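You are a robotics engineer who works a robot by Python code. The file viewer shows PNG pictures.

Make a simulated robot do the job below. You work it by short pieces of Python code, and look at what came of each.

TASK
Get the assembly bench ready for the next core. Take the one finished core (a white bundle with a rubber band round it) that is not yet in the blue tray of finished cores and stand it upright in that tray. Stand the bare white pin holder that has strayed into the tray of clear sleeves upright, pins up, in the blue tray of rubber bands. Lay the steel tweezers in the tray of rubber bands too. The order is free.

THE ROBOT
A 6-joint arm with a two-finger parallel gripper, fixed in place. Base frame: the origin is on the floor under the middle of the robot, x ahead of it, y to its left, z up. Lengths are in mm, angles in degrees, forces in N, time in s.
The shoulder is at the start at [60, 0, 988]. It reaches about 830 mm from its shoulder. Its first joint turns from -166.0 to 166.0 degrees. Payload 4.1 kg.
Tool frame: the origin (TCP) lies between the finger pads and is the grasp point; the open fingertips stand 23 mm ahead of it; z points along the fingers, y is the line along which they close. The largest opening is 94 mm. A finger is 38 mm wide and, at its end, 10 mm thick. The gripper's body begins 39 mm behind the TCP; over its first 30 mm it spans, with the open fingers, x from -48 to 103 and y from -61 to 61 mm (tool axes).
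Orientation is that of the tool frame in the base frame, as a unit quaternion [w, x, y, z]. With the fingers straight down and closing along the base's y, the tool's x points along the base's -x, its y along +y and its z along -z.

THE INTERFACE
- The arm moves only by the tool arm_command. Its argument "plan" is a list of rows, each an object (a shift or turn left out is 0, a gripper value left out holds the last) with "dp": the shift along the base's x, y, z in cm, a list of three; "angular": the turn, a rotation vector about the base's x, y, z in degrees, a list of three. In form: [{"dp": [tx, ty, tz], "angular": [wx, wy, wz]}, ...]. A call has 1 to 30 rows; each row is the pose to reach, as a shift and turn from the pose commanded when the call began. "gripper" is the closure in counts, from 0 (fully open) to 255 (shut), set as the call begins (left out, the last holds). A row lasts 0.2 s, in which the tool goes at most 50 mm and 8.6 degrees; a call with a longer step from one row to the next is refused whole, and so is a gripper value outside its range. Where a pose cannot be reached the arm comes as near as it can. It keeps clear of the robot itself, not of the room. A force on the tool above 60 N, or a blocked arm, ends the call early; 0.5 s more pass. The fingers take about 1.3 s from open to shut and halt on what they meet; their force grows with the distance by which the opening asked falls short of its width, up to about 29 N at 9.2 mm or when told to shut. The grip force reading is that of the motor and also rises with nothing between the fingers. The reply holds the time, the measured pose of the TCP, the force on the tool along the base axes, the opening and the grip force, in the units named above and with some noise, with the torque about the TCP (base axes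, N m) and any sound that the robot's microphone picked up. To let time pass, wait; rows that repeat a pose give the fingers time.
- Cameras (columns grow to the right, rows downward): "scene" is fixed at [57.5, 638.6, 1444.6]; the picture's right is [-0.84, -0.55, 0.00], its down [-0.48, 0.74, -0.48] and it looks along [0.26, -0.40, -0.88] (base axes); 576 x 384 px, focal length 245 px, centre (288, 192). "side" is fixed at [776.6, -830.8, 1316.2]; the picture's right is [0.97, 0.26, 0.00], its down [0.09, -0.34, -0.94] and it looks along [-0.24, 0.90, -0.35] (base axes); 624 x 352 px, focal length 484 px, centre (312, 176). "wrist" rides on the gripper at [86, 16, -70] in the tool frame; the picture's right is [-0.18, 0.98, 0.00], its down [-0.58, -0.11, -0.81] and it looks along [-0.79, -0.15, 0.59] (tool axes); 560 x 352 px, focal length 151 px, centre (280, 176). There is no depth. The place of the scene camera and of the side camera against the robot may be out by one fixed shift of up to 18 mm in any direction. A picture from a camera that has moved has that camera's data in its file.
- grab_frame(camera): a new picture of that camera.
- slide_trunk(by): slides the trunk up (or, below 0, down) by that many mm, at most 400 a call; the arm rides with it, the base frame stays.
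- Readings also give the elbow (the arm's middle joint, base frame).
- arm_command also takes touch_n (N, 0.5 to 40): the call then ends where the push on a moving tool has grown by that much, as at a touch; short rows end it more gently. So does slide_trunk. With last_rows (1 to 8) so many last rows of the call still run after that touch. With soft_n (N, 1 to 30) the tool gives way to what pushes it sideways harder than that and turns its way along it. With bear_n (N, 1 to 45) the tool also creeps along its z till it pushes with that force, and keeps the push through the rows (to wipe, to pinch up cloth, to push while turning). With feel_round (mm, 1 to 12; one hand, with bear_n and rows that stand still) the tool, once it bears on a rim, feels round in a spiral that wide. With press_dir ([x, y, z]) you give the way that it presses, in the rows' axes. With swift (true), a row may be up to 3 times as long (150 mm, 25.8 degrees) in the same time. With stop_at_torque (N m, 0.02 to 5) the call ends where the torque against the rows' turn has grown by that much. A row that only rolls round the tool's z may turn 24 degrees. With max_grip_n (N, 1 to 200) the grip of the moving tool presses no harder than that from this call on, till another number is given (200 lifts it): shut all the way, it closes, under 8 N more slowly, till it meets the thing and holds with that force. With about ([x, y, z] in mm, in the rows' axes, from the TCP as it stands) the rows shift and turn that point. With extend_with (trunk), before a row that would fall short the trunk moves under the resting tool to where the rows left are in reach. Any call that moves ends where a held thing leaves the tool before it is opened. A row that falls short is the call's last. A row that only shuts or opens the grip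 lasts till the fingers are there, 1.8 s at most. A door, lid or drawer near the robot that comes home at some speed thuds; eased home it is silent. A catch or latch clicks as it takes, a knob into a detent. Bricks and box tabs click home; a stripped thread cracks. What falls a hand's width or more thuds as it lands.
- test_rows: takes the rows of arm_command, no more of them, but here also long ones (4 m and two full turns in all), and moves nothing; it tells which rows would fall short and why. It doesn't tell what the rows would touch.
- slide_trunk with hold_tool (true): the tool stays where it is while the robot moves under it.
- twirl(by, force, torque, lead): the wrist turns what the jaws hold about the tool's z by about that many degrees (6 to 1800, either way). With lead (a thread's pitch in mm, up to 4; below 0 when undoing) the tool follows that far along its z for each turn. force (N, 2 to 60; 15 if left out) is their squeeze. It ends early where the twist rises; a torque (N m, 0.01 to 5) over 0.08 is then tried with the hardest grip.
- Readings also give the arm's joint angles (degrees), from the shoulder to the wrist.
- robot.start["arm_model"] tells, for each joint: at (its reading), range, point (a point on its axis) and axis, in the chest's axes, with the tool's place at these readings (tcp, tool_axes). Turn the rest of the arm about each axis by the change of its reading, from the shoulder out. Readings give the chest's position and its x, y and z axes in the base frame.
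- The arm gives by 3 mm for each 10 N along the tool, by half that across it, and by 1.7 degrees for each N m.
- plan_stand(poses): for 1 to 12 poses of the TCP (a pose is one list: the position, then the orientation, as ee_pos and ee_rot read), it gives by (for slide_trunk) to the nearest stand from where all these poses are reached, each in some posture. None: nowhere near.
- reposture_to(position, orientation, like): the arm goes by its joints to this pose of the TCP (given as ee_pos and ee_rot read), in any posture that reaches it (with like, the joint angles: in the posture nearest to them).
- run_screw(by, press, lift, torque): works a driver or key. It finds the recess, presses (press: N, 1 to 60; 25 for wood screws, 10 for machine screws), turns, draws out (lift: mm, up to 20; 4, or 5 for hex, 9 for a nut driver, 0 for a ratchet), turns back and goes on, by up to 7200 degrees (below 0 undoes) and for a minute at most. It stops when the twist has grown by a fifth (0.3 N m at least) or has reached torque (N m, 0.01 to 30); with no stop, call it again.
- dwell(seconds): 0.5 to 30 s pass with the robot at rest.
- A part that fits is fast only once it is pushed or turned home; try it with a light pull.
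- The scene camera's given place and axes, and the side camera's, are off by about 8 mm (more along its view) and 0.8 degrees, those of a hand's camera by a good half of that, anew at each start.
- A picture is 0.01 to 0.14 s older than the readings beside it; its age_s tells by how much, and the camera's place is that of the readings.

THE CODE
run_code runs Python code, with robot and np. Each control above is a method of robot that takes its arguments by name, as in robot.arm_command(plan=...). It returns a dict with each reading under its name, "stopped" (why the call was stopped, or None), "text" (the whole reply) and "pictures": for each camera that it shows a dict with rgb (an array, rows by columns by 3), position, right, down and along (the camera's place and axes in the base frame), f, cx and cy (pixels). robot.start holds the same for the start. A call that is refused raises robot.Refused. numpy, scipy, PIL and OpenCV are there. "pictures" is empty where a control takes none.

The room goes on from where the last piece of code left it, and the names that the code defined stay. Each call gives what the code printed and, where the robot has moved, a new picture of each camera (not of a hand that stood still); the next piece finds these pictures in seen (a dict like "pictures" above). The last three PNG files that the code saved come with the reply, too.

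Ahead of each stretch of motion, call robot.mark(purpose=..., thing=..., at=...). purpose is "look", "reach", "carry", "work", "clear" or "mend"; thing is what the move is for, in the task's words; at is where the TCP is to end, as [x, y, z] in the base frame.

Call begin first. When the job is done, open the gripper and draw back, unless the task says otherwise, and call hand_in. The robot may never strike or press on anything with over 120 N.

Request:
begin()

```text
The code runs in /workdir/runs/start0.
time: 0.0
ee_pos: [44.6, 412.0, 1050.9]
ee_rot: [0.0, 0.001, 1.0, 0.0]
force: [0.6, -0.4, 1.0]
wrist_torque: [0.03, -0.04, -0.04]
finger_gap: 93.9
grip_force: 0.0
joint angles: [-92.2, 8.1, 0.0, 99.0, 0.0, 72.9, 92.2]
elbow: [58.1, 78.5, 1291.2]
trunk travel left (down, up): [-418.0, 172.0]
chest position: [0.6, -0.2, 988.5]
chest axes: [[1.0, 0.0004, 0.0001], [-0.0004, 1.0, -0.0001], [-0.0001, 0.0001, 1.0]]
at 0 s; pictures: scene, wrist, side
```

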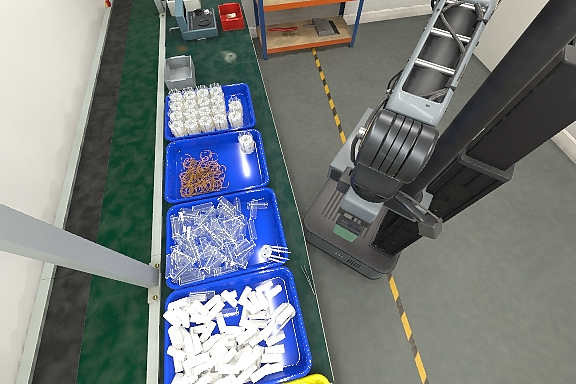

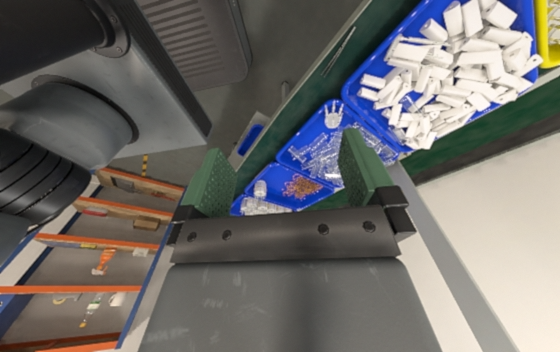

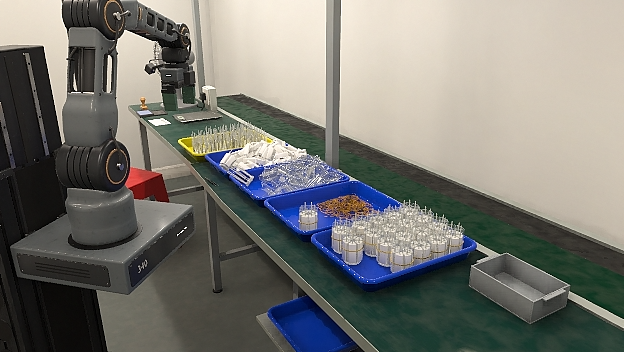

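```python
from PIL import Image
import cv2
S=robot.start
print({k:v for k,v in S.items() if k not in('pictures','text')})
for n,p in S['pictures'].items():
    print(n,{k:v for k,v in p.items() if k!='rgb'})
def crop(p,box,sc,name):
    im=Image.fromarray(np.asarray(p['rgb'] if isinstance(p,dict) else p).astype(np.uint8)).crop(box)
    im=im.resize((im.width*sc,im.height*sc),Image.BICUBIC); im.save(name)
P=S['pictures']
crop(P['scene'],(150,70,330,200),6,'a.png')
crop(P['scene'],(200,190,340,310),8,'b.png')
crop(P['side'],(180,130,490,300),4,'c.png')
```

```text
{'stopped': None, 'time': 0.0, 'ee_pos': [44.6, 412.0, 1050.9], 'ee_rot': [0.0, 0.001, 1.0, 0.0], 'force': [0.6, -0.4, 1.0], 'wrist_torque': [0.03, -0.04, -0.04], 'finger_gap': 93.9, 'grip_force': 0.0, 'joint angles': [-92.2, 8.1, 0.0, 99.0, 0.0, 72.9, 92.2], 'elbow': [58.1, 78.5, 1291.2], 'trunk travel left (down, up)': [-418.0, 172.0], 'chest position': [0.6, -0.2, 988.5], 'chest axes': [[1.0, 0.0004, 0.0001], [-0.0004, 1.0, -0.0001], [-0.0001, 0.0001, 1.0]], 'arm_model': {'at': [-92.18, 8.06, 0.0, 98.99, 0.0, 72.95, 92.16], 'range': [[-164.0, 164.0], [-84.0, 118.0], [0.0, 0.0], [2.0, 147.0], [-164.0, 164.0], [-115.0, 115.0], [-172.0, 172.0]], 'point': [[60.0, -0.1, -160.8], [60.1, -0.1, 0.1], [59.6, 13.0, 92.8], [57.0, 79.4, 304.1], [52.7, 193.0, 307.1], [44.3, 411.8, 240.0], [44.3, 411.8, 170.0]], 'axis': [[-0.0001, 0.0001, -1.0], [-0.9993, -0.0381, 0.0], [0.0, 0.0, 0.0], [-0.9993, -0.0381, 0.0], [-0.0365, 0.9554, -0.2931], [-0.9993, -0.0381, 0.0], [0.0, 0.0002, -1.0]], 'slides': [False, False, False, False, False, False, False], 'tcp': [44.3, 411.8, 63.0], 'tool_axes': [[-1.0, -0.0004, 0.0], [-0.0004, 1.0, 0.0002], [0.0, 0.0002, -1.0]]}}
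scene {'position': array([  57.5,  638.6, 1444.6]), 'right': array([-0.8365, -0.548 ,  0.    ]), 'down': array([-0.4818,  0.7354, -0.4765]), 'along': array([ 0.2611, -0.3986, -0.8792]), 'f': 244.9, 'cx': 288.0, 'cy': 192.0, 'age_s': 0.018}
wrist {'position': array([ -41.9,  428.6, 1119.9]), 'right': array([0.1826, 0.9832, 0.001 ]), 'down': array([ 0.5828, -0.109 ,  0.8053]), 'along': array([ 0.7918, -0.1465, -0.5929]), 'f': 150.6, 'cx': 280.0, 'cy': 176.0, 'age_s': 0.047}
side {'position': array([ 776.6, -830.8, 1316.2]), 'right': array([0.9658, 0.2593, 0.    ]), 'down': array([ 0.0906, -0.3376, -0.9369]), 'along': array([-0.2429,  0.9049, -0.3495]), 'f': 483.6, 'cx': 312.0, 'cy': 176.0, 'age_s': 0.021}
at 0 s; pictures: a.png, b.png, c.png
```

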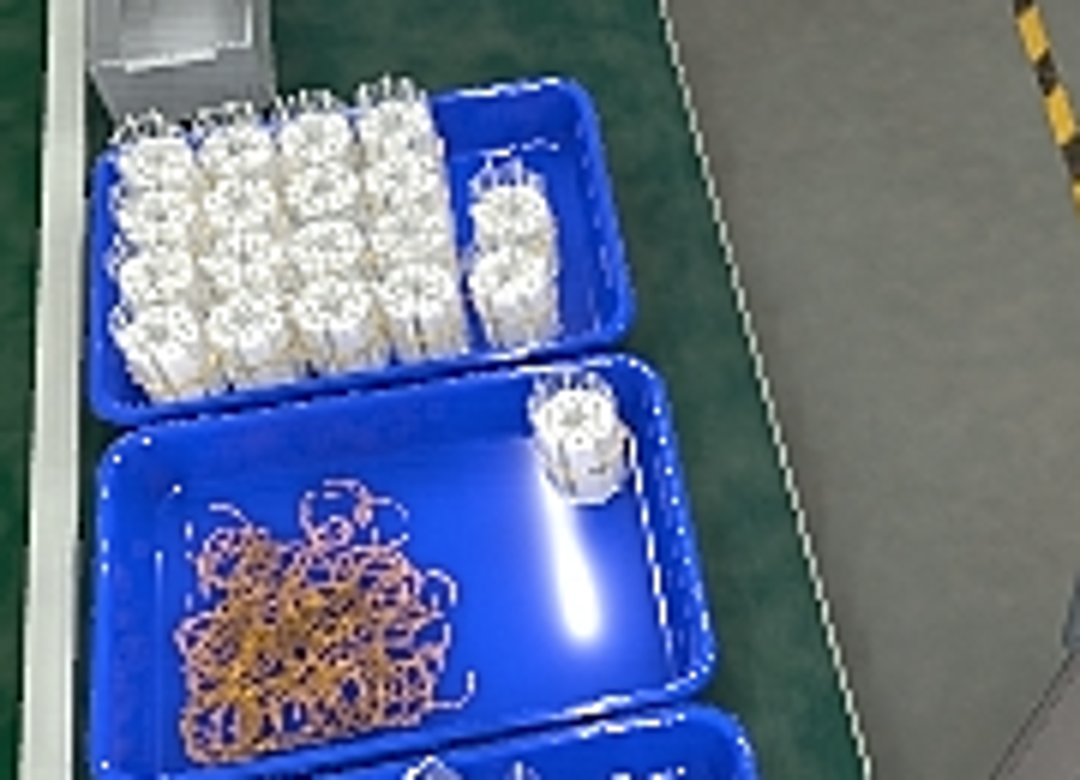

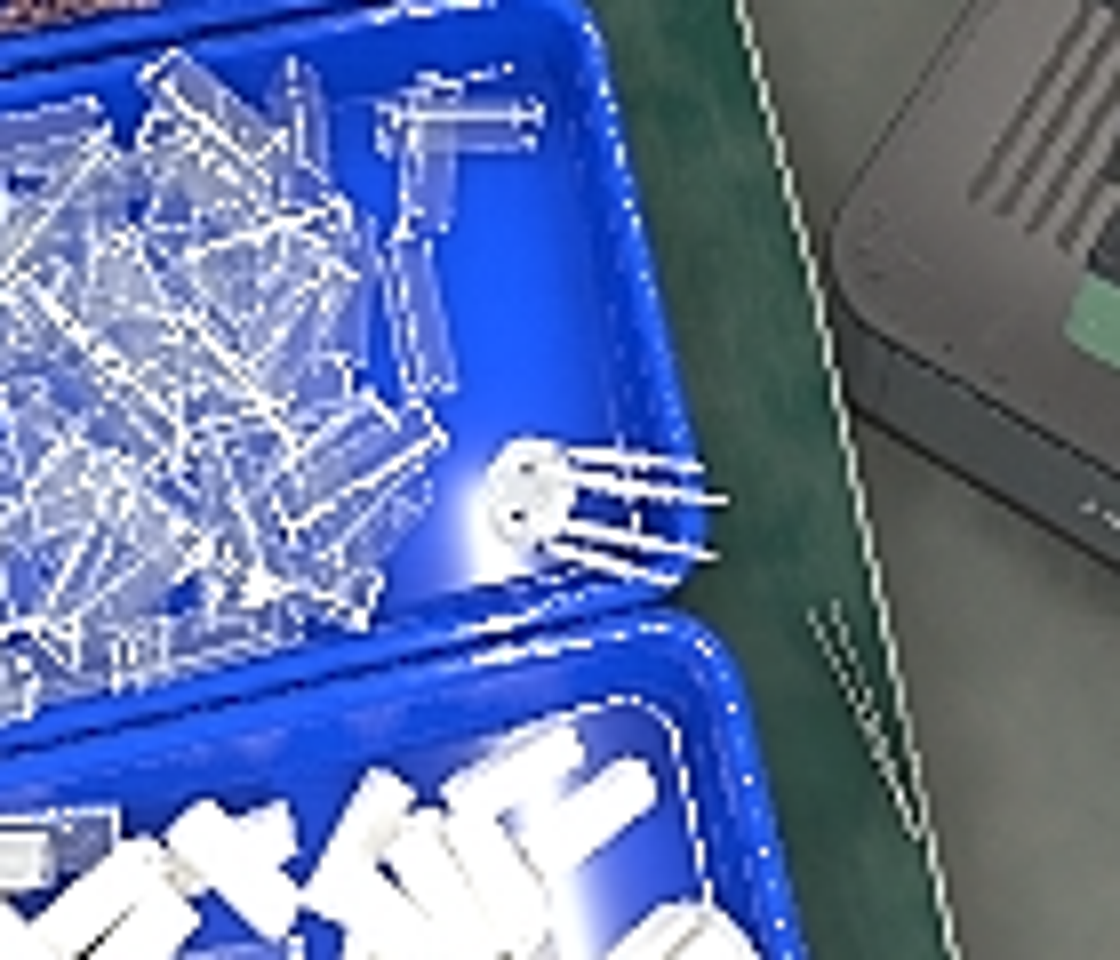

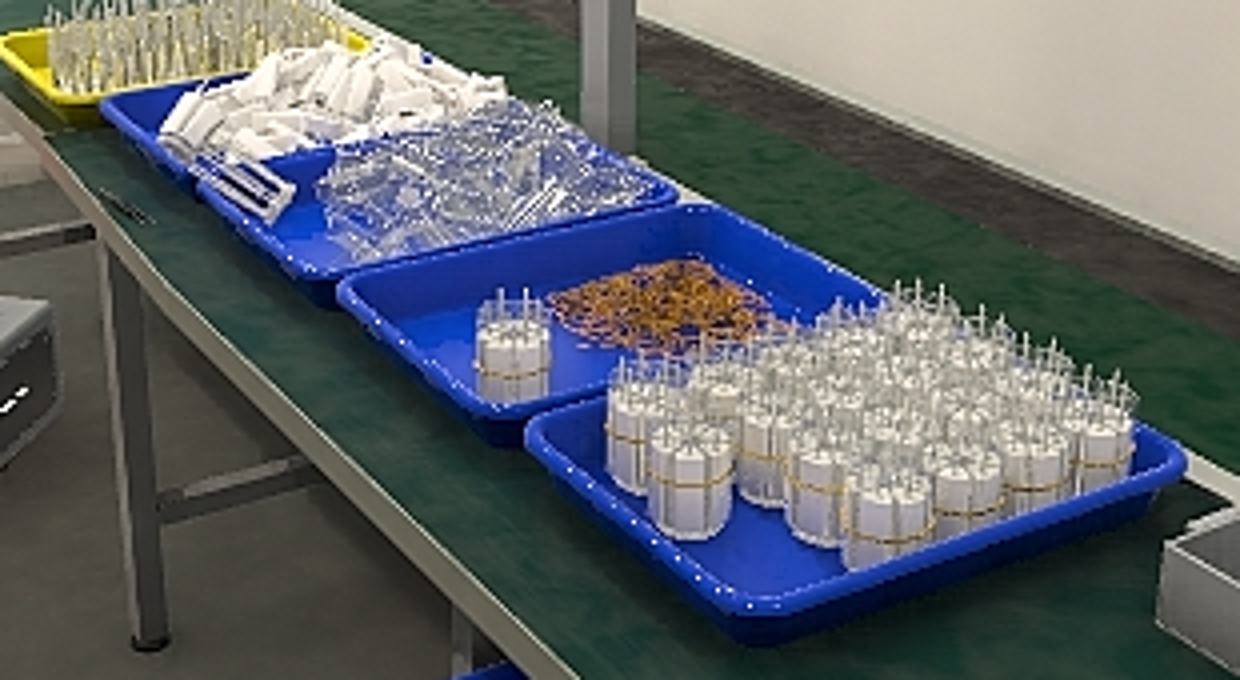

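```python
def avg(cam,n=8):
    fr=[robot.grab_frame(camera=cam)['pictures'][cam] for _ in range(n)]
    p=dict(fr[-1]); p['rgb']=np.mean([f['rgb'].astype(float) for f in fr],0); return p
def ray(p,u,v):
    d=np.array(p['along'])+np.array(p['right'])*(u-p['cx'])/p['f']+np.array(p['down'])*(v-p['cy'])/p['f']
    return np.array(p['position'],float),d/np.linalg.norm(d)
def proj(p,X):
    d=np.array(X,float)-p['position']; z=d@p['along']
    return np.stack([p['cx']+p['f']*(d@p['right'])/z,p['cy']+p['f']*(d@p['down'])/z],-1)
def atz(p,u,v,z):
    o,d=ray(p,u,v); return o+d*(z-o[2])/d[2]
def tri(obs):
    A=np.zeros((3,3));b=np.zeros(3)
    for p,u,v in obs:
        o,d=ray(p,u,v);M=np.eye(3)-np.outer(d,d);A+=M;b+=M@o
    X=np.linalg.solve(A,b)
    return X.round(1),[ (proj(p,X)-[u,v]).round(1) for p,u,v in obs]
from PIL import ImageDraw
def gcrop(p,box,sc,name,step=10,pts=None,lines=None,gamma=1):
    a=np.clip(np.asarray(p['rgb'],float),0,255); a=255*(a/255)**gamma
    im=Image.fromarray(a.astype(np.uint8)).crop(box)
    im=im.resize((im.width*sc,im.height*sc),Image.BICUBIC); d=ImageDraw.Draw(im)
    for x in range((box[0]+step-1)//step*step,box[2],step):
        d.line([((x-box[0])*sc,0),((x-box[0])*sc,8)],fill='yellow'); d.text(((x-box[0])*sc+2,8),str(x),fill='yellow')
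    for y in range((box[1]+step-1)//step*step,box[3],step):
        d.line([(0,(y-box[1])*sc),(8,(y-box[1])*sc)],fill='yellow'); d.text((10,(y-box[1])*sc-4),str(y),fill='yellow')
    if pts is not None:
        for X in pts:
            u,v=(proj(p,X)-box[:2])*sc; d.ellipse([u-3,v-3,u+3,v+3],outline='red')
    if lines is not None:
        for L in lines:
            q=(proj(p,np.array(L))-box[:2])*sc; d.line([tuple(x) for x in q],fill='red')
    im.save(name)
sc0=avg('scene');sd0=avg('side');w0=avg('wrist')
gcrop(sc0,(245,225,325,305),12,'a.png')
gcrop(sd0,(195,155,275,205),14,'b.png')
gcrop(w0,(290,15,390,145),8,'c.png')
```

```text
at 0 s; pictures: a.png, b.png, c.png
```

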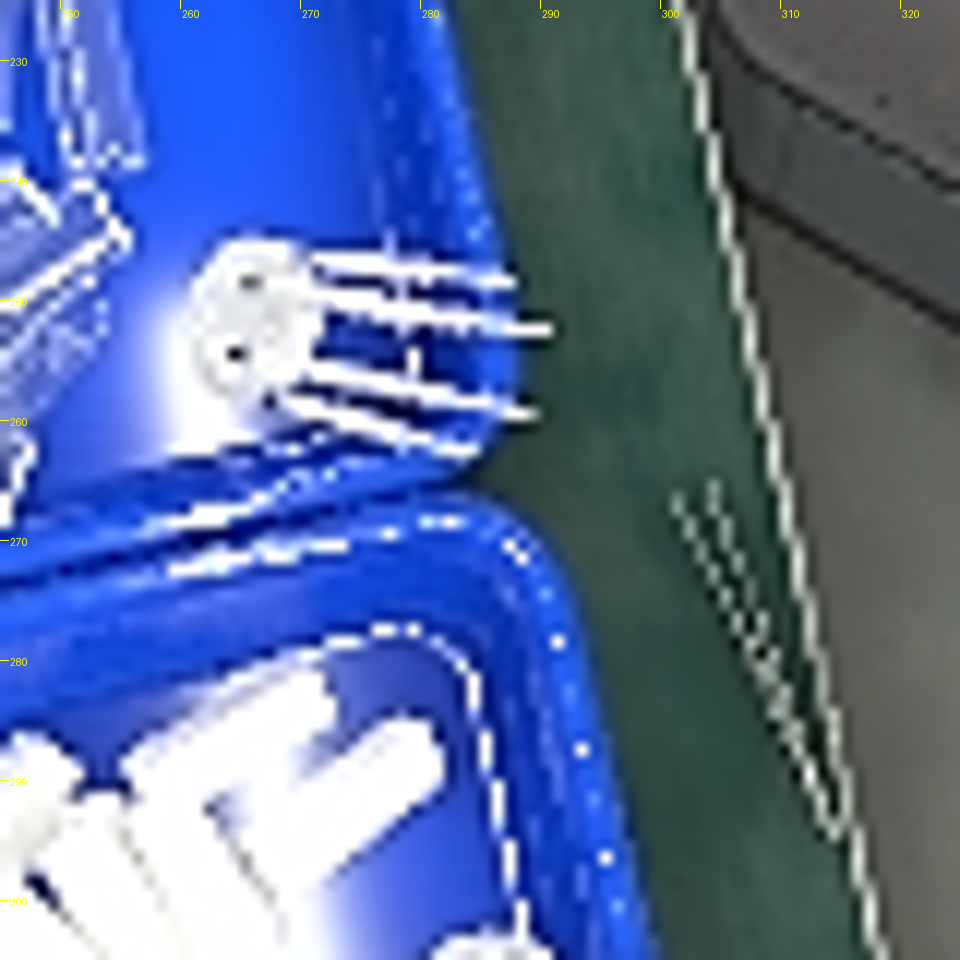

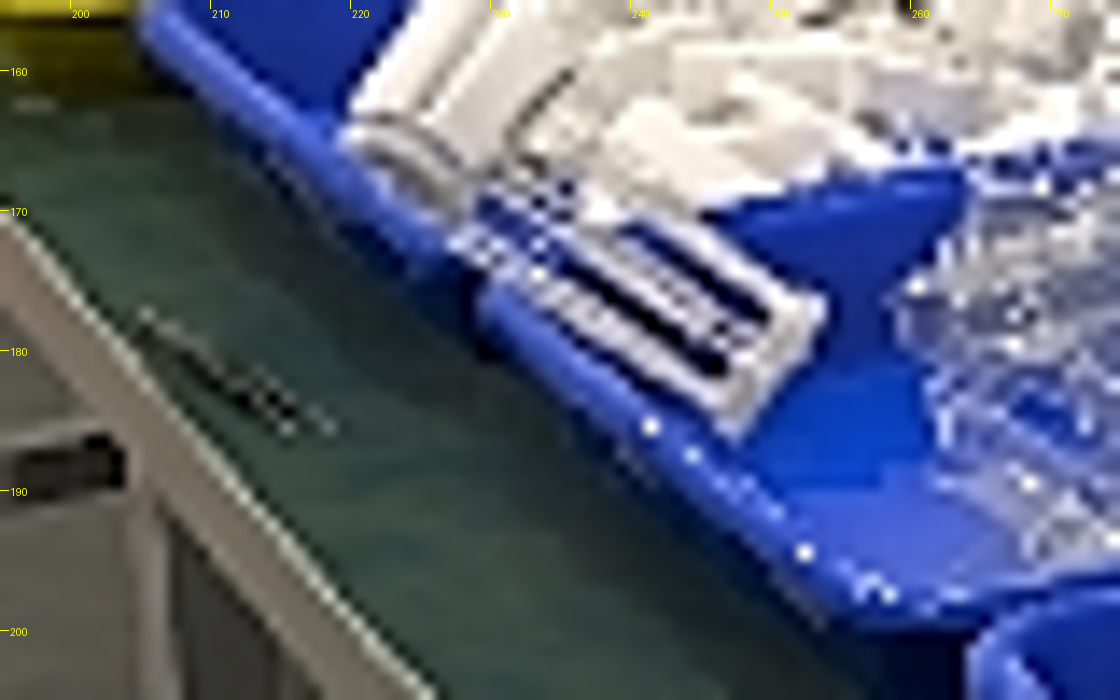

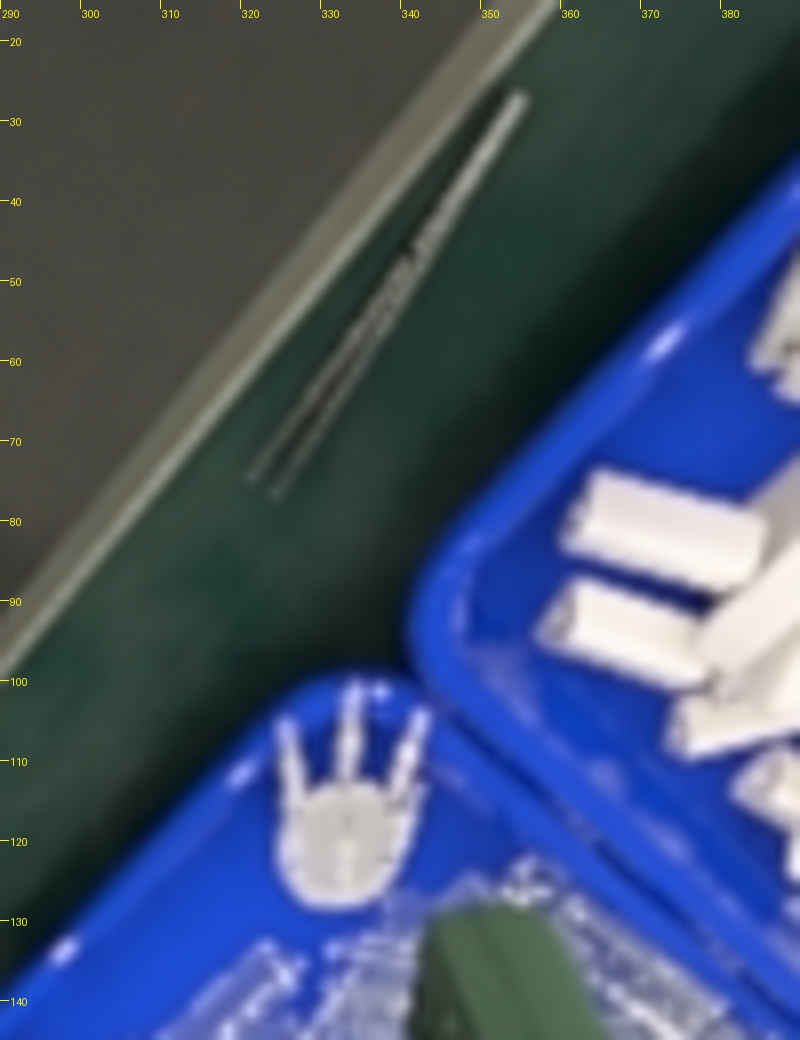

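```python
def T(name,*obs):
    print(name,tri(obs))
    if len(obs)==3:
        for i,j in((0,1),(0,2),(1,2)): print('    ',i,j,tri([obs[i],obs[j]]))
T('tw tail',(sc0,314.6,294.5),(sd0,205,177.3),(w0,355,26.5))
T('tw tipA',(sc0,304.3,265.3),(sd0,215.8,185.8),(w0,321,75))
T('tw tipB',(sc0,301.2,266),(sd0,218.8,185.6),(w0,324,77.3))
T('holder base',(sc0,266,251.5),(sd0,250,180.7),(w0,333,120.5))
gcrop(sc0,(215,75,285,195),9,'a.png')
gcrop(sd0,(260,185,400,300),8,'b.png')
gcrop(w0,(220,140,350,225),8,'c.png')
```

```text
tw tail (array([ 37.5, 544.3, 747.3]), [array([-0.7,  0.9]), array([ 0.5, -0.8]), array([-2.8, -0.8])])
     0 1 (array([ 37.1, 541.2, 745.7]), [array([ 0., -0.]), array([ 0., -0.])])
     0 2 (array([ 36.9, 544. , 762.9]), [array([0.2, 0.3]), array([-0.3,  0.7])])
     1 2 (array([ 37.1, 547.9, 745. ]), [array([ 1. , -0.5]), array([-1. , -1.9])])
tw tipA (array([102.5, 491.1, 743.4]), [array([-0.9, -0.6]), array([ 0.6, -0.7]), array([-0.9, -2.6])])
     0 1 (array([100. , 490.7, 740.9]), [array([-0.1, -0. ]), array([-0.1, -0. ])])
     0 2 (array([100.5, 492.3, 757.1]), [array([-0.2, -0.9]), array([ 0.7, -1.2])])
     1 2 (array([104.3, 490.7, 743.4]), [array([ 1.1, -0.6]), array([-1.1, -1.6])])
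tw tipB (array([109.1, 497.8, 742.3]), [array([-1.1, -0.5]), array([ 0.4, -0.7]), array([-1. , -2.3])])
     0 1 (array([106.8, 497.1, 739.8]), [array([-0.3, -0. ]), array([-0.2, -0. ])])
     0 2 (array([106.5, 498.7, 756.8]), [array([-0.2, -0.8]), array([ 0.7, -1. ])])
     1 2 (array([111.1, 497.9, 741.9]), [array([ 1. , -0.6]), array([-1. , -1.4])])
holder base (array([209.9, 521.7, 761.8]), [array([-0.6, -0.3]), array([ 0.8, -1.1]), array([-1.1, -1.9])])
     0 1 (array([208. , 520.6, 758.3]), [array([0.3, 0. ]), array([ 0.2, -0.1])])
     0 2 (array([206.1, 522.6, 774.5]), [array([-0.1, -0.5]), array([ 0.4, -0.4])])
     1 2 (array([211.1, 521.8, 761.7]), [array([ 1.2, -1.1]), array([-1.1, -1.6])])
at 0 s; pictures: a.png, b.png, c.png
```

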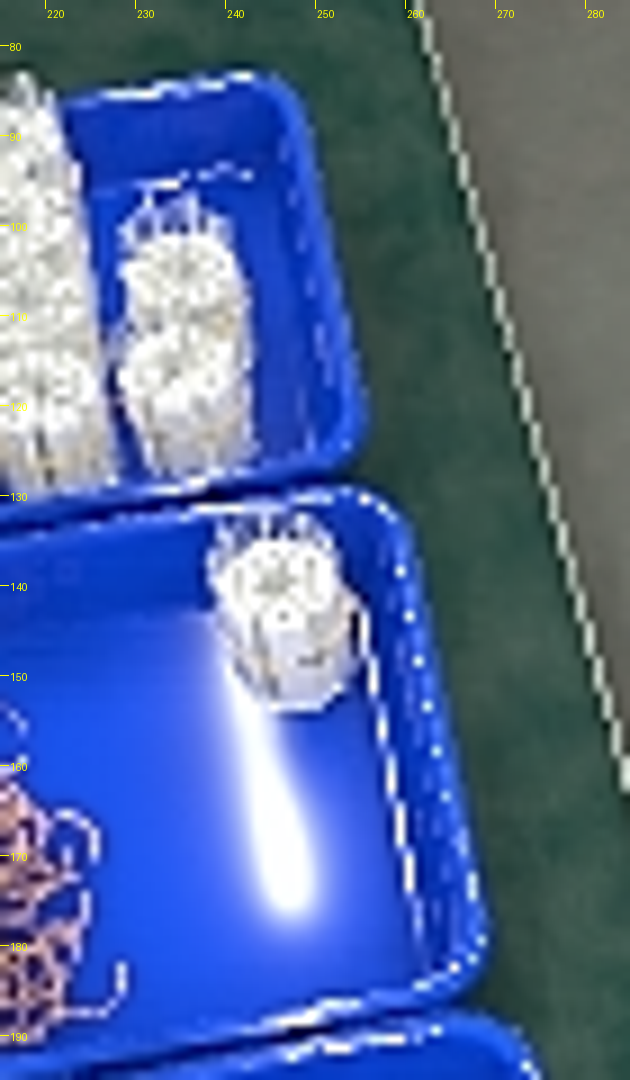

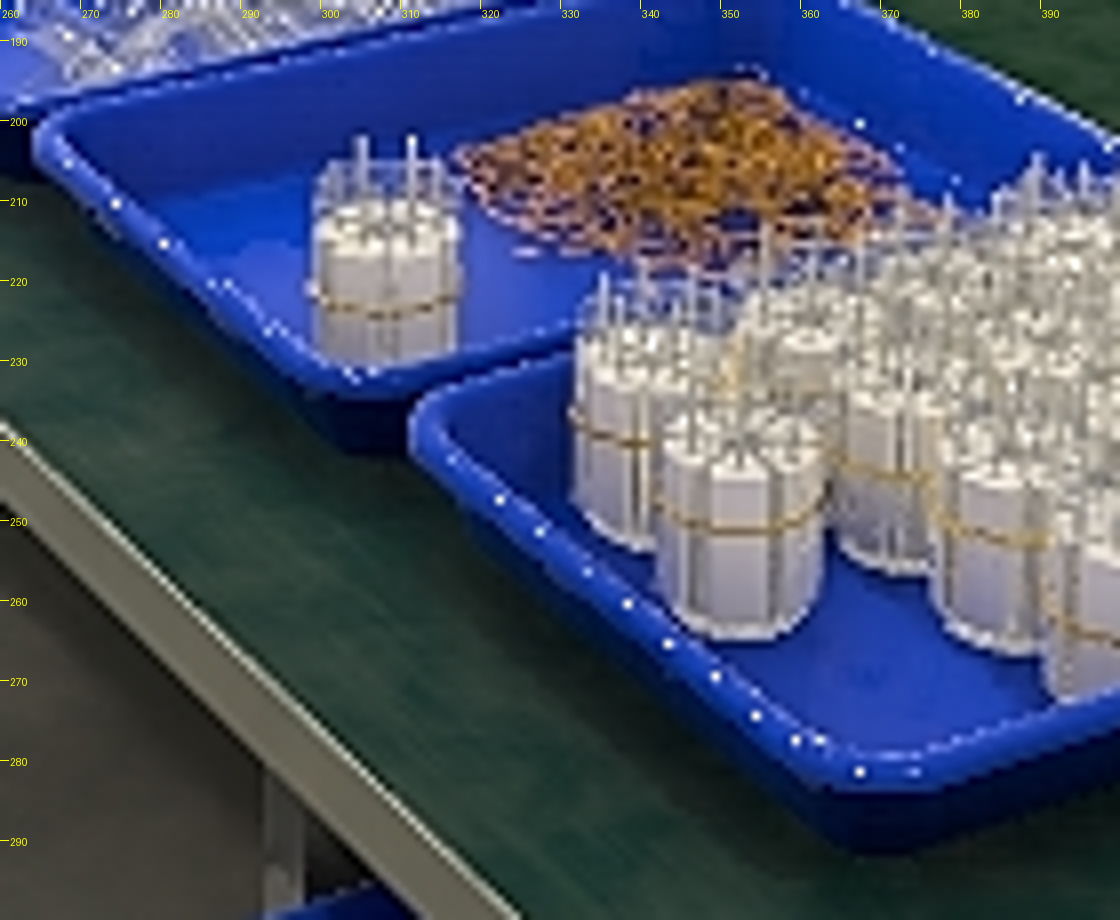

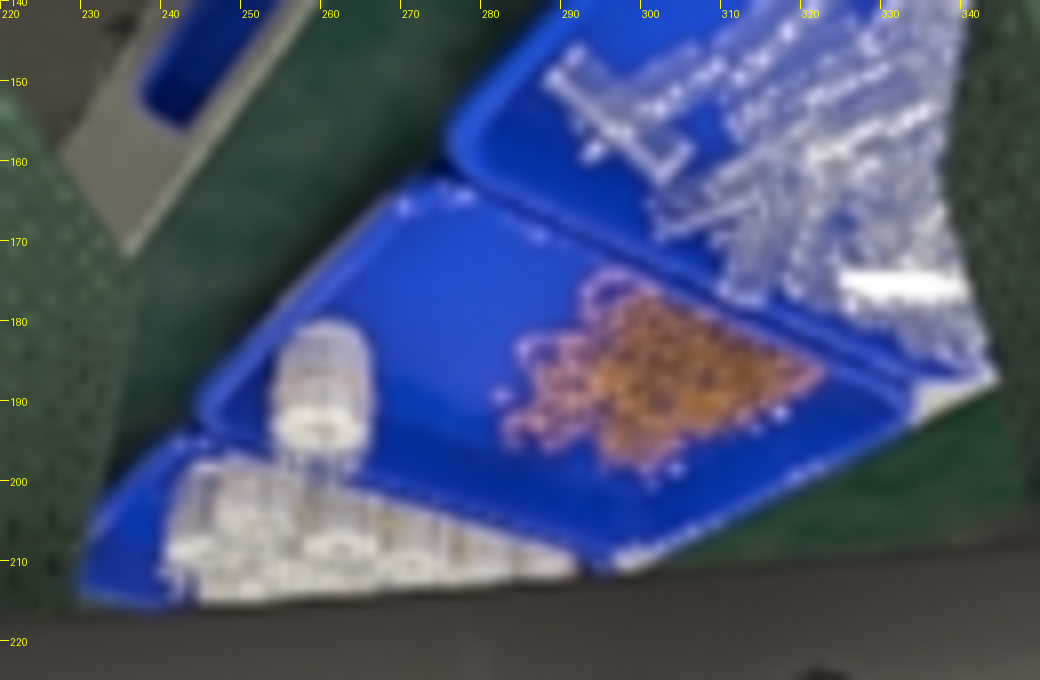

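```python
T('core top',(sc0,245.7,139.7),(sd0,308.3,213),(w0,260,193.3))
T('core2 top',(sc0,235.3,104.8),(sd0,352.8,240.3))
T('core1 top',(sc0,234.5,115.5),(sd0,341.5,229))
T('band tray corner near-robot/sleeve',(sc0,267,182),(sd0,265.5,202))
T('band tray corner near-robot/cores',(sc0,257,131),(sd0,304,232))
T('core tray corner',(sc0,253.5,125),(sd0,312.5,237.5))
T('core tray corner2',(sc0,246,84),(sd0,366,281))
def ortho(p,z,x0,x1,y0,y1,s,name=None):
    xs=np.arange(x0,x1,1/s); ys=np.arange(y1,y0,-1/s)
    X,Y=np.meshgrid(xs,ys); Q=np.stack([X,Y,np.full_like(X,z)],-1); uv=proj(p,Q)-0.5
    im=cv2.remap(np.clip(p['rgb'],0,255).astype(np.uint8),uv[...,0].astype(np.float32),uv[...,1].astype(np.float32),cv2.INTER_CUBIC)
    im=Image.fromarray(im); d=ImageDraw.Draw(im)
    st=50 if s<3 else (20 if s<6 else 10)
    for x in range(int(np.ceil(x0/st)*st),int(x1),st):
        d.text(((x-x0)*s+2,2),str(x),fill='yellow')
        for y in range(int(np.ceil(y0/st)*st),int(y1),st):
            u,v=(x-x0)*s,(y1-y)*s; d.line([u-2,v,u+2,v],fill='red'); d.line([u,v-2,u,v+2],fill='red')
    for y in range(int(np.ceil(y0/st)*st),int(y1),st): d.text((2,(y1-y)*s-4),str(y),fill='yellow')
    if name: im.save(name)
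    return im
ortho(sc0,742,-50,900,-150,850,1.1,'a.png')
ortho(sc0,785,-50,900,-150,850,1.1,'b.png')
```

```text
core top (array([479.8, 250. , 800.6]), [array([ 1. , -1.4]), array([ 1.2, -1.1]), array([ 0.7, -1.4])])
     0 1 (array([478.3, 253.9, 796.7]), [array([0.8, 0.3]), array([ 1. , -0.4])])
     0 2 (array([477.5, 253.1, 805.5]), [array([ 0.7, -1.5]), array([ 1.2, -0.7])])
     1 2 (array([480.6, 244.9, 802.9]), [array([ 1. , -1.1]), array([-0.5, -0.7])])
core2 top (array([614.6, 141.9, 795.2]), [array([0.8, 0.4]), array([ 1.2, -0.6])])
core1 top (array([579.5, 187.6, 797.5]), [array([1. , 0.5]), array([ 1.5, -0.7])])
band tray corner near-robot/sleeve (array([329.9, 340. , 774. ]), [array([0.8, 0.2]), array([ 1. , -0.2])])
band tray corner near-robot/cores (array([484.4, 187.5, 775.6]), [array([0.4, 0.1]), array([ 0.6, -0.2])])
core tray corner (array([512. , 169.9, 773.8]), [array([0.8, 0.3]), array([ 1.1, -0.4])])
core tray corner2 (array([667.4,  11.7, 777.7]), [array([1. , 0.5]), array([ 1.9, -1. ])])
at 0 s; pictures: a.png, b.png
```

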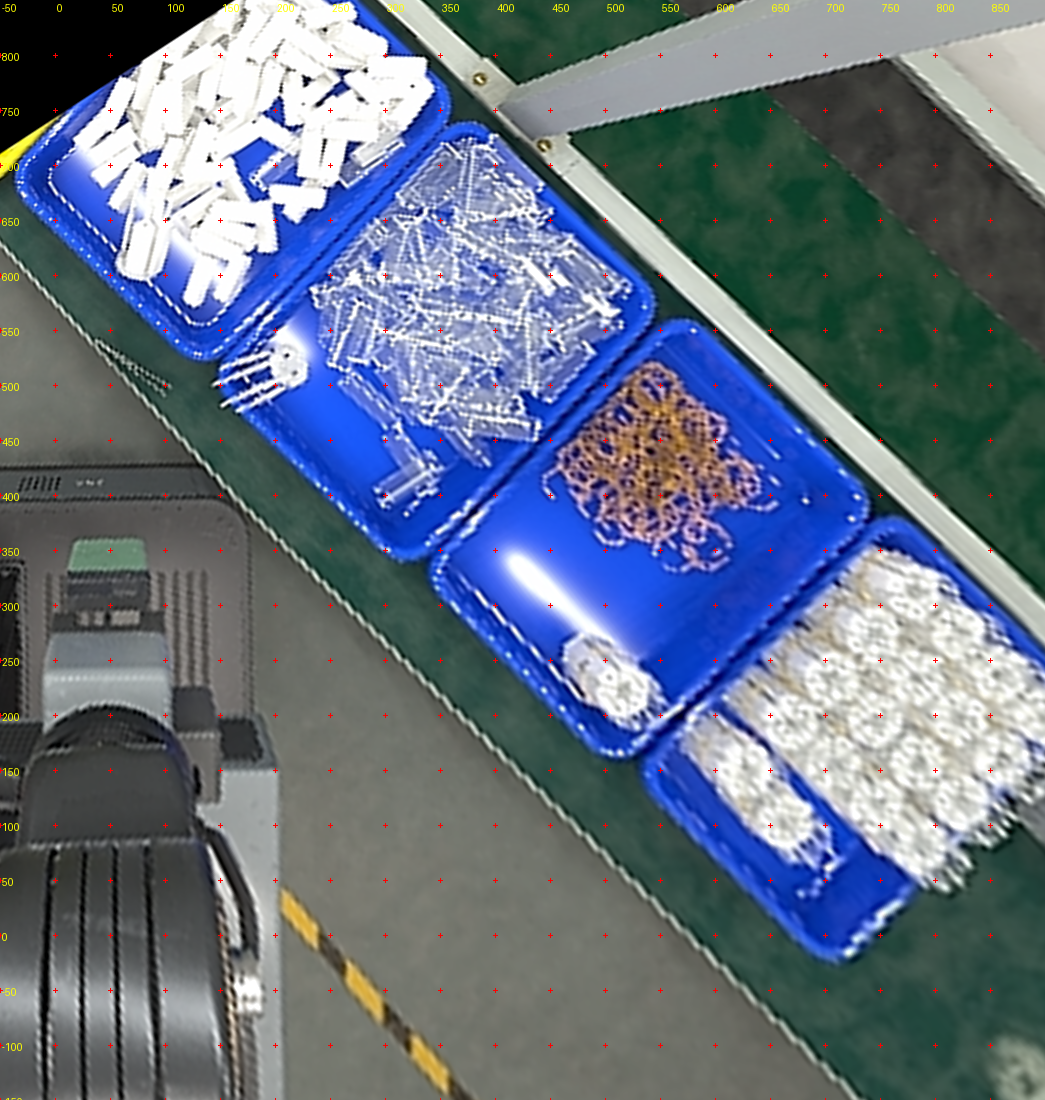

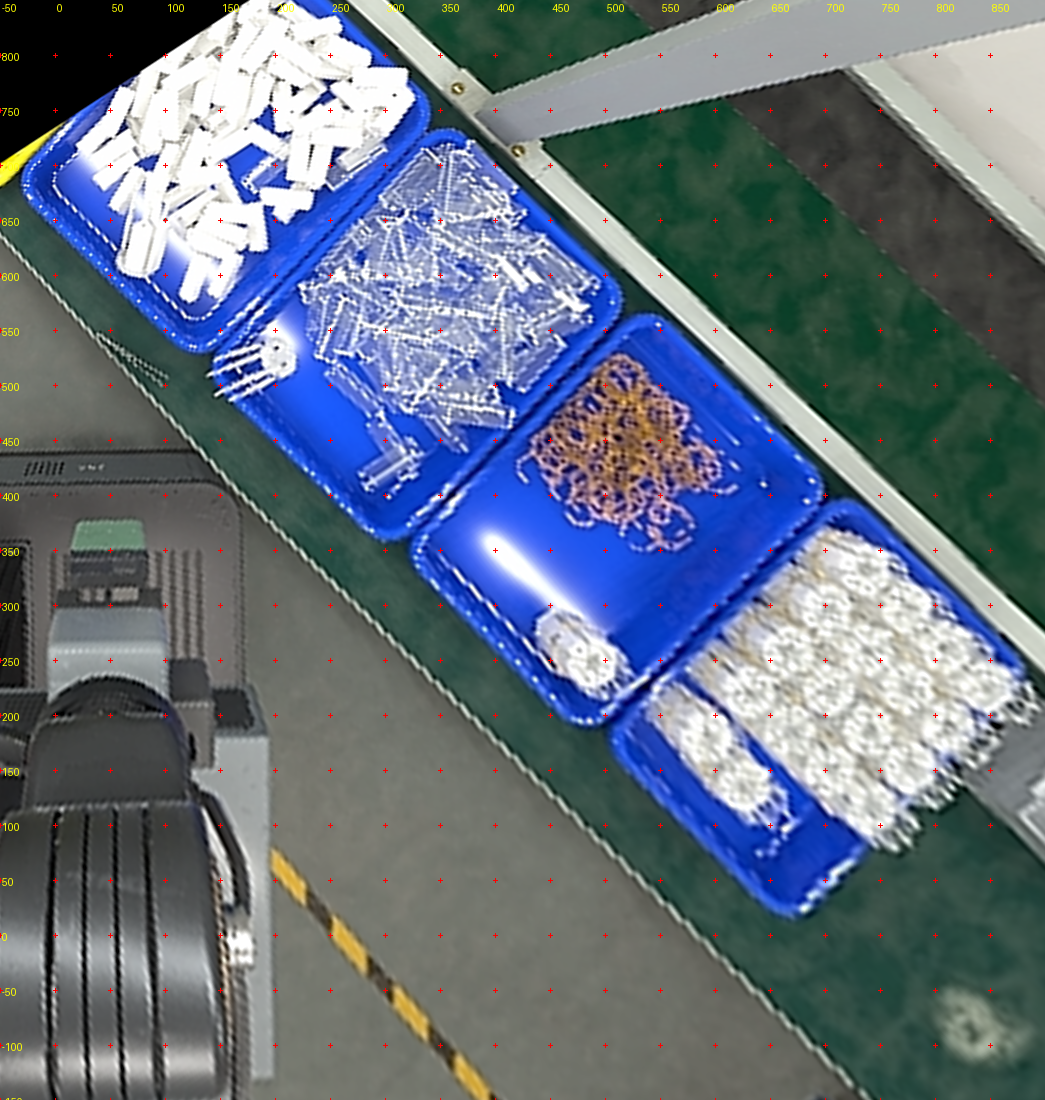

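```python
p0=np.array(S['ee_pos'])
gcrop(sd0,(130,30,220,125),10,'a.png',pts=[p0,p0+[0,0,-23],p0+[-103,0,39],p0+[48,0,39],w0['position']],gamma=0.7)
gcrop(w0,(130,100,460,300),4,'b.png',step=20,gamma=0.7,pts=[p0+[a,b,c] for a in(-19,19) for b in(-47,47) for c in(-23,23)])
gcrop(w0,(280,0,560,180),4,'c.png',step=20)
```

```text
at 0 s; pictures: a.png, b.png, c.png
```

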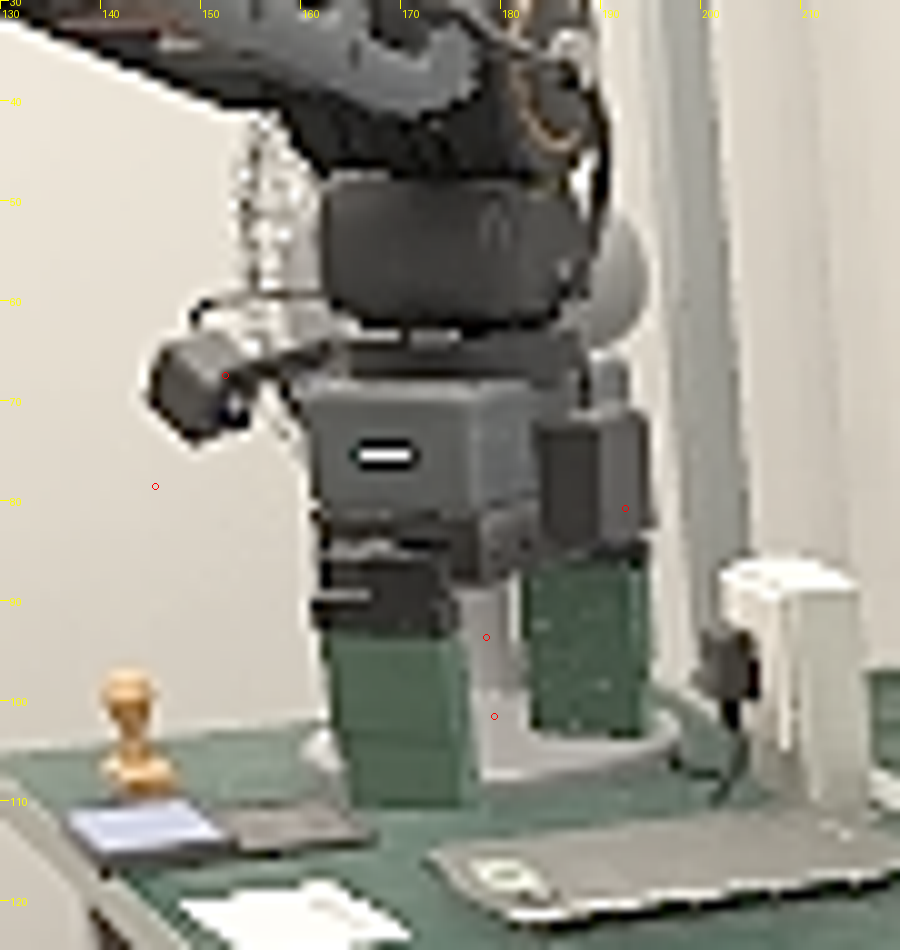

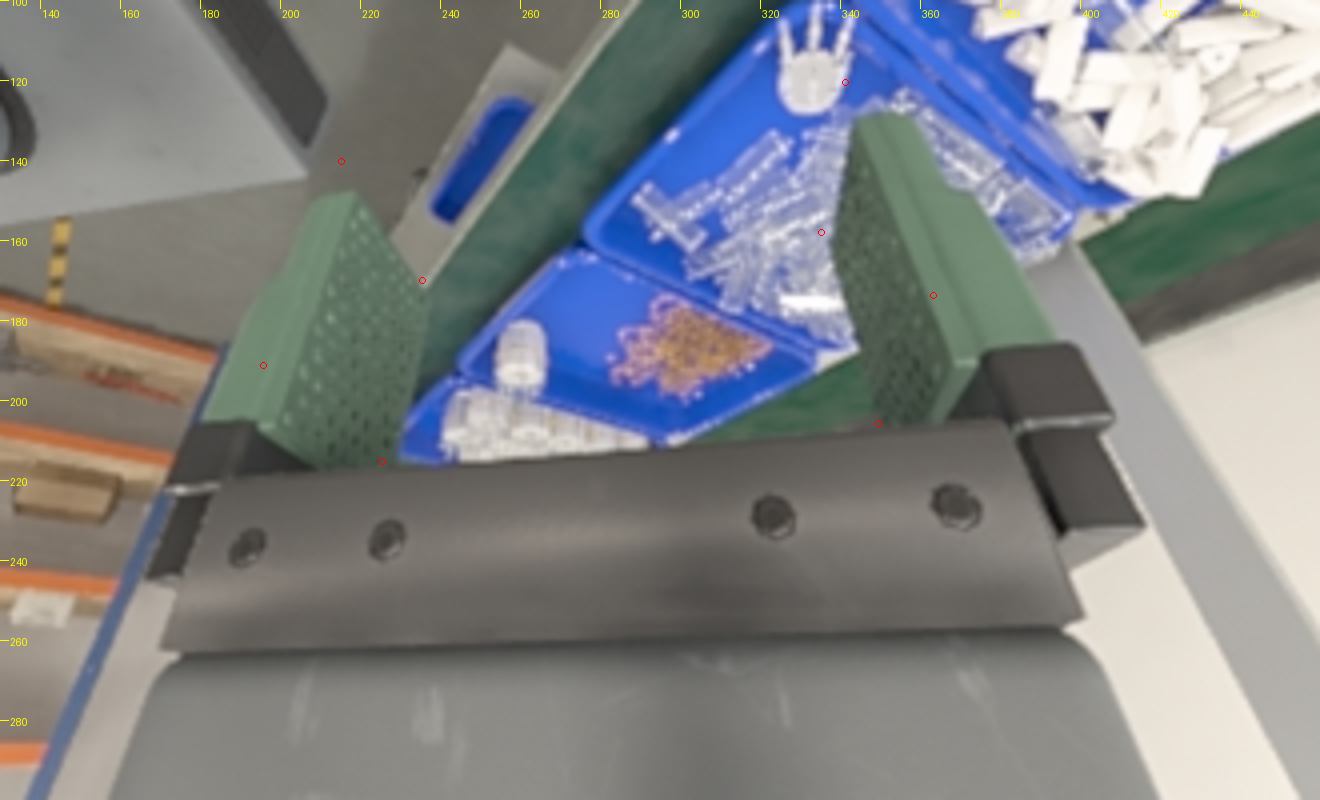

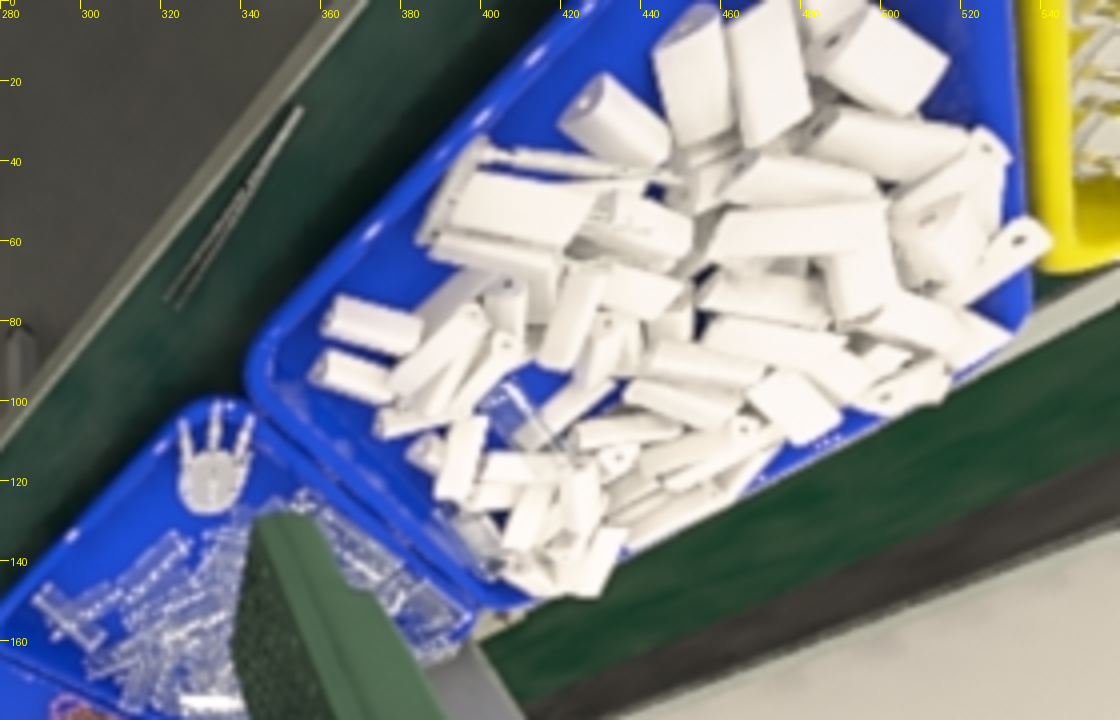

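```python
from scipy.spatial.transform import Rotation as Rot, Slerp
from scipy.interpolate import PchipInterpolator
R0=Rot.from_matrix(np.diag([-1,1,-1.]))
def q2R(q): return Rot.from_quat([q[1],q[2],q[3],q[0]])
def ori(yaw,tilt=0):
    # tilt>0: the body leans to the camera's side (tool +x)
    return Rot.from_euler('z',yaw,degrees=True)*Rot.from_euler('y',-tilt,degrees=True)*R0
cmd={'p':np.array(S['ee_pos'],float),'R':q2R(S['ee_rot'])}
views=[dict(p=w0,pos=np.array(S['ee_pos']),R=q2R(S['ee_rot']))]
def mkrows(wps,R1=None,v=35,w=7,rspan=(0,1),nmin=2,blend=0):
    p0=cmd['p'];Ra=cmd['R'];R1=Ra if R1 is None else R1
    pts=[p0]+[np.array(x,float) for x in wps]
    if blend and len(pts)>2:
        out=[pts[0]]
        for a,b,c in zip(pts,pts[1:],pts[2:]):
            la,lc=np.linalg.norm(b-a),np.linalg.norm(c-b)
            A=b+(a-b)/la*min(blend,la*.5);C=b+(c-b)/lc*min(blend,lc*.5)
            out+=[(1-t)**2*A+2*t*(1-t)*b+t*t*C for t in np.linspace(0,1,12)]
        pts=out+[pts[-1]]
    pts=np.array(pts);s=np.r_[0,np.cumsum(np.linalg.norm(np.diff(pts,axis=0),axis=1)+1e-9)]
    rv=(R1*Ra.inv()).as_rotvec(degrees=True)
    for n in range(nmin,31):
        t=np.arange(n+1)/n; e=0.35*t+0.65*(3*t*t-2*t**3)
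        Pp=np.stack([np.interp(e*s[-1],s,pts[:,k]) for k in range(3)],1)
        f=np.clip((t-rspan[0])/(rspan[1]-rspan[0]),0,1); f=0.6*f+0.4*(3*f*f-2*f**3)
        if np.linalg.norm(np.diff(Pp,axis=0),axis=1).max()<=v and np.diff(f).max()*np.linalg.norm(rv)<=w: break
    return [dict(dp=((Pp[i]-p0)/10).tolist(),angular=(rv*f[i]).tolist()) for i in range(1,n+1)],Pp[-1],R1
def rep(r):
    print({k:v for k,v in r.items() if k in('stopped','time','ee_pos','ee_rot','force','wrist_torque','finger_gap','grip_force','joint angles') or 'sound' in k or 'mean' in k})
def go(wps,R1=None,v=35,w=7,rspan=(0,1),nmin=2,blend=0,hold=0,**kw):
    global last
    rows,p1,R1=mkrows(wps,R1,v,w,rspan,nmin,blend)
    rows+= [rows[-1]]*hold
    r=robot.arm_command(plan=rows,**kw); last=r
    if r['stopped']: cmd['p']=np.array(r['ee_pos'],float); cmd['R']=R1 if (R1*q2R(r['ee_rot']).inv()).magnitude()<0.02 else q2R(r['ee_rot'])
    else: cmd['p']=p1;cmd['R']=R1
    print(len(rows),'rows');print(r['text']); return r
def snap(n=6):
    fr=[robot.grab_frame(camera='wrist') for _ in range(n)]
    ps=[f['pictures']['wrist'] for f in fr]; p=dict(ps[-1])
    for k in('rgb','position','right','down','along'): p[k]=np.mean([np.asarray(x[k],float) for x in ps],0)
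    views.append(dict(p=p,pos=np.array(last['ee_pos']),R=q2R(last['ee_rot']))); return p
rows,_,_=mkrows([[68,521,885]],ori(-36))
print(robot.test_rows(plan=rows)['text'])
robot.mark(purpose='reach',thing='steel tweezers',at=[70,520,777])
go([[68,521,885]],ori(-36),gripper=178)
w1=snap()
gcrop(w1,(200,0,480,200),4,'a.png',step=20)
```

```text
every row is in reach
8 rows
time: 2.2
ee_pos: [67.5, 521.8, 884.1]
ee_rot: [0.002, 0.308, 0.952, -0.001]
force: [0.7, 0.5, 0.4]
wrist_torque: [0.01, 0.0, 0.05]
finger_gap: 28.5
grip_force: 0.0
joint angles: [-89.2, 37.5, 0.0, 85.2, -0.2, 57.4, 125.2]
elbow: [62.8, 219.2, 1213.6]
joints allow a turn about the tool's z of: [40.0, -290.0]
trunk travel left (down, up): [-418.0, 172.0]
chest position: [0.5, -0.3, 988.5]
chest axes: [[1.0, 0.0, 0.0001], [0.0, 1.0, -0.0001], [-0.0001, 0.0001, 1.0]]
at 2 s; pictures: scene, wrist, side, a.png
```

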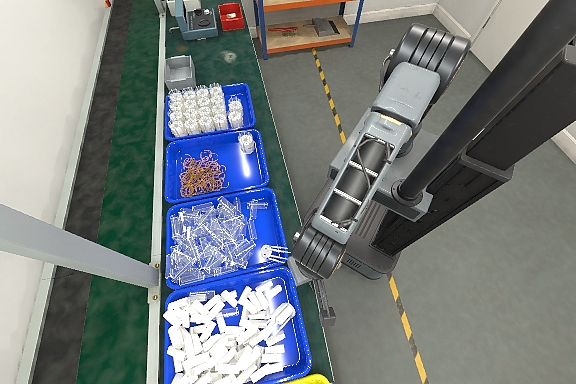

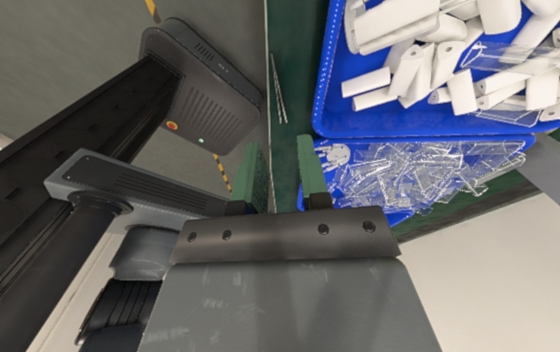

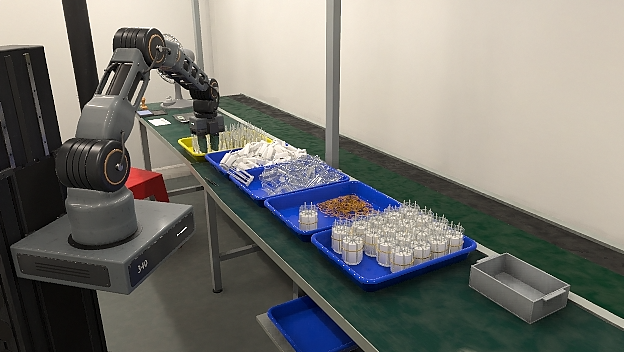

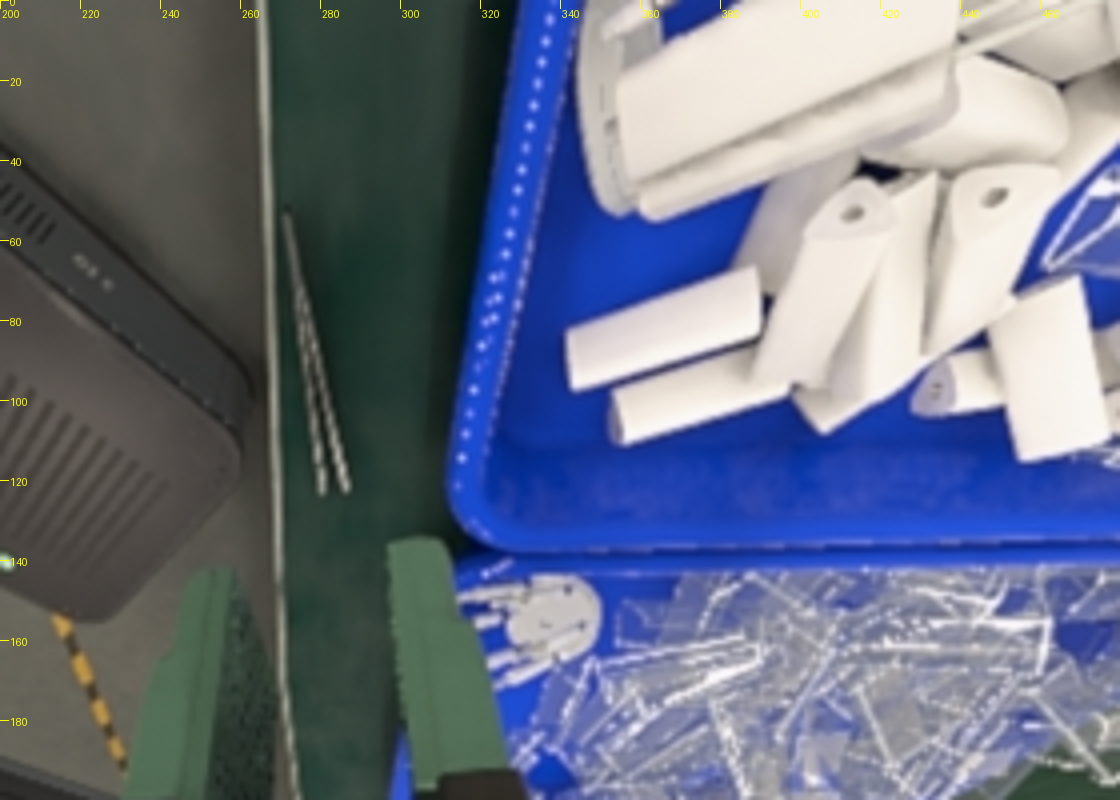

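```python
T('tail',(w0,355,26.3),(w1,271.6,53))
T('tipA',(w0,321,75.2),(w1,280.7,123.6))
T('tipB',(w0,324,77.3),(w1,286.8,123.2))
T('holder',(w0,333,120.5),(w1,338,154.5))
sd1=avg('side');sc1=avg('scene')
def tool(pts,v=None):
    v=v or views[-1]; return v['pos']+v['R'].apply(np.array(pts,float))
gcrop(sd1,(170,90,270,200),9,'a.png',gamma=.6,pts=tool([[a,b,23] for a in(-19,19) for b in(-24,24)]))
gcrop(w1,(220,110,380,270),6,'b.png',gamma=.8,pts=tool([[a,b,c] for a in(-19,19) for b in(-14.25,14.25) for c in (-23,23)]))
a=ortho(w0,790,0,330,430,760,2.4);b=ortho(w1,790,0,330,430,760,2.4)
im=Image.new('RGB',(a.width*2,a.height));im.paste(a,(0,0));im.paste(b,(a.width,0));im.save('c.png')
```

```text
tail (array([ 35.7, 543.8, 764.4]), [array([-0. ,  0.1]), array([-0.1, -0.2])])
tipA (array([100.5, 489.9, 762.5]), [array([-0. , -0.1]), array([0.1, 0.1])])
tipB (array([106.2, 496.4, 762.2]), [array([0. , 0.1]), array([-0.1, -0.1])])
holder (array([204.4, 520.6, 777.5]), [array([-0.1, -0.2]), array([0.3, 0.2])])
at 2 s; pictures: a.png, b.png, c.png
```

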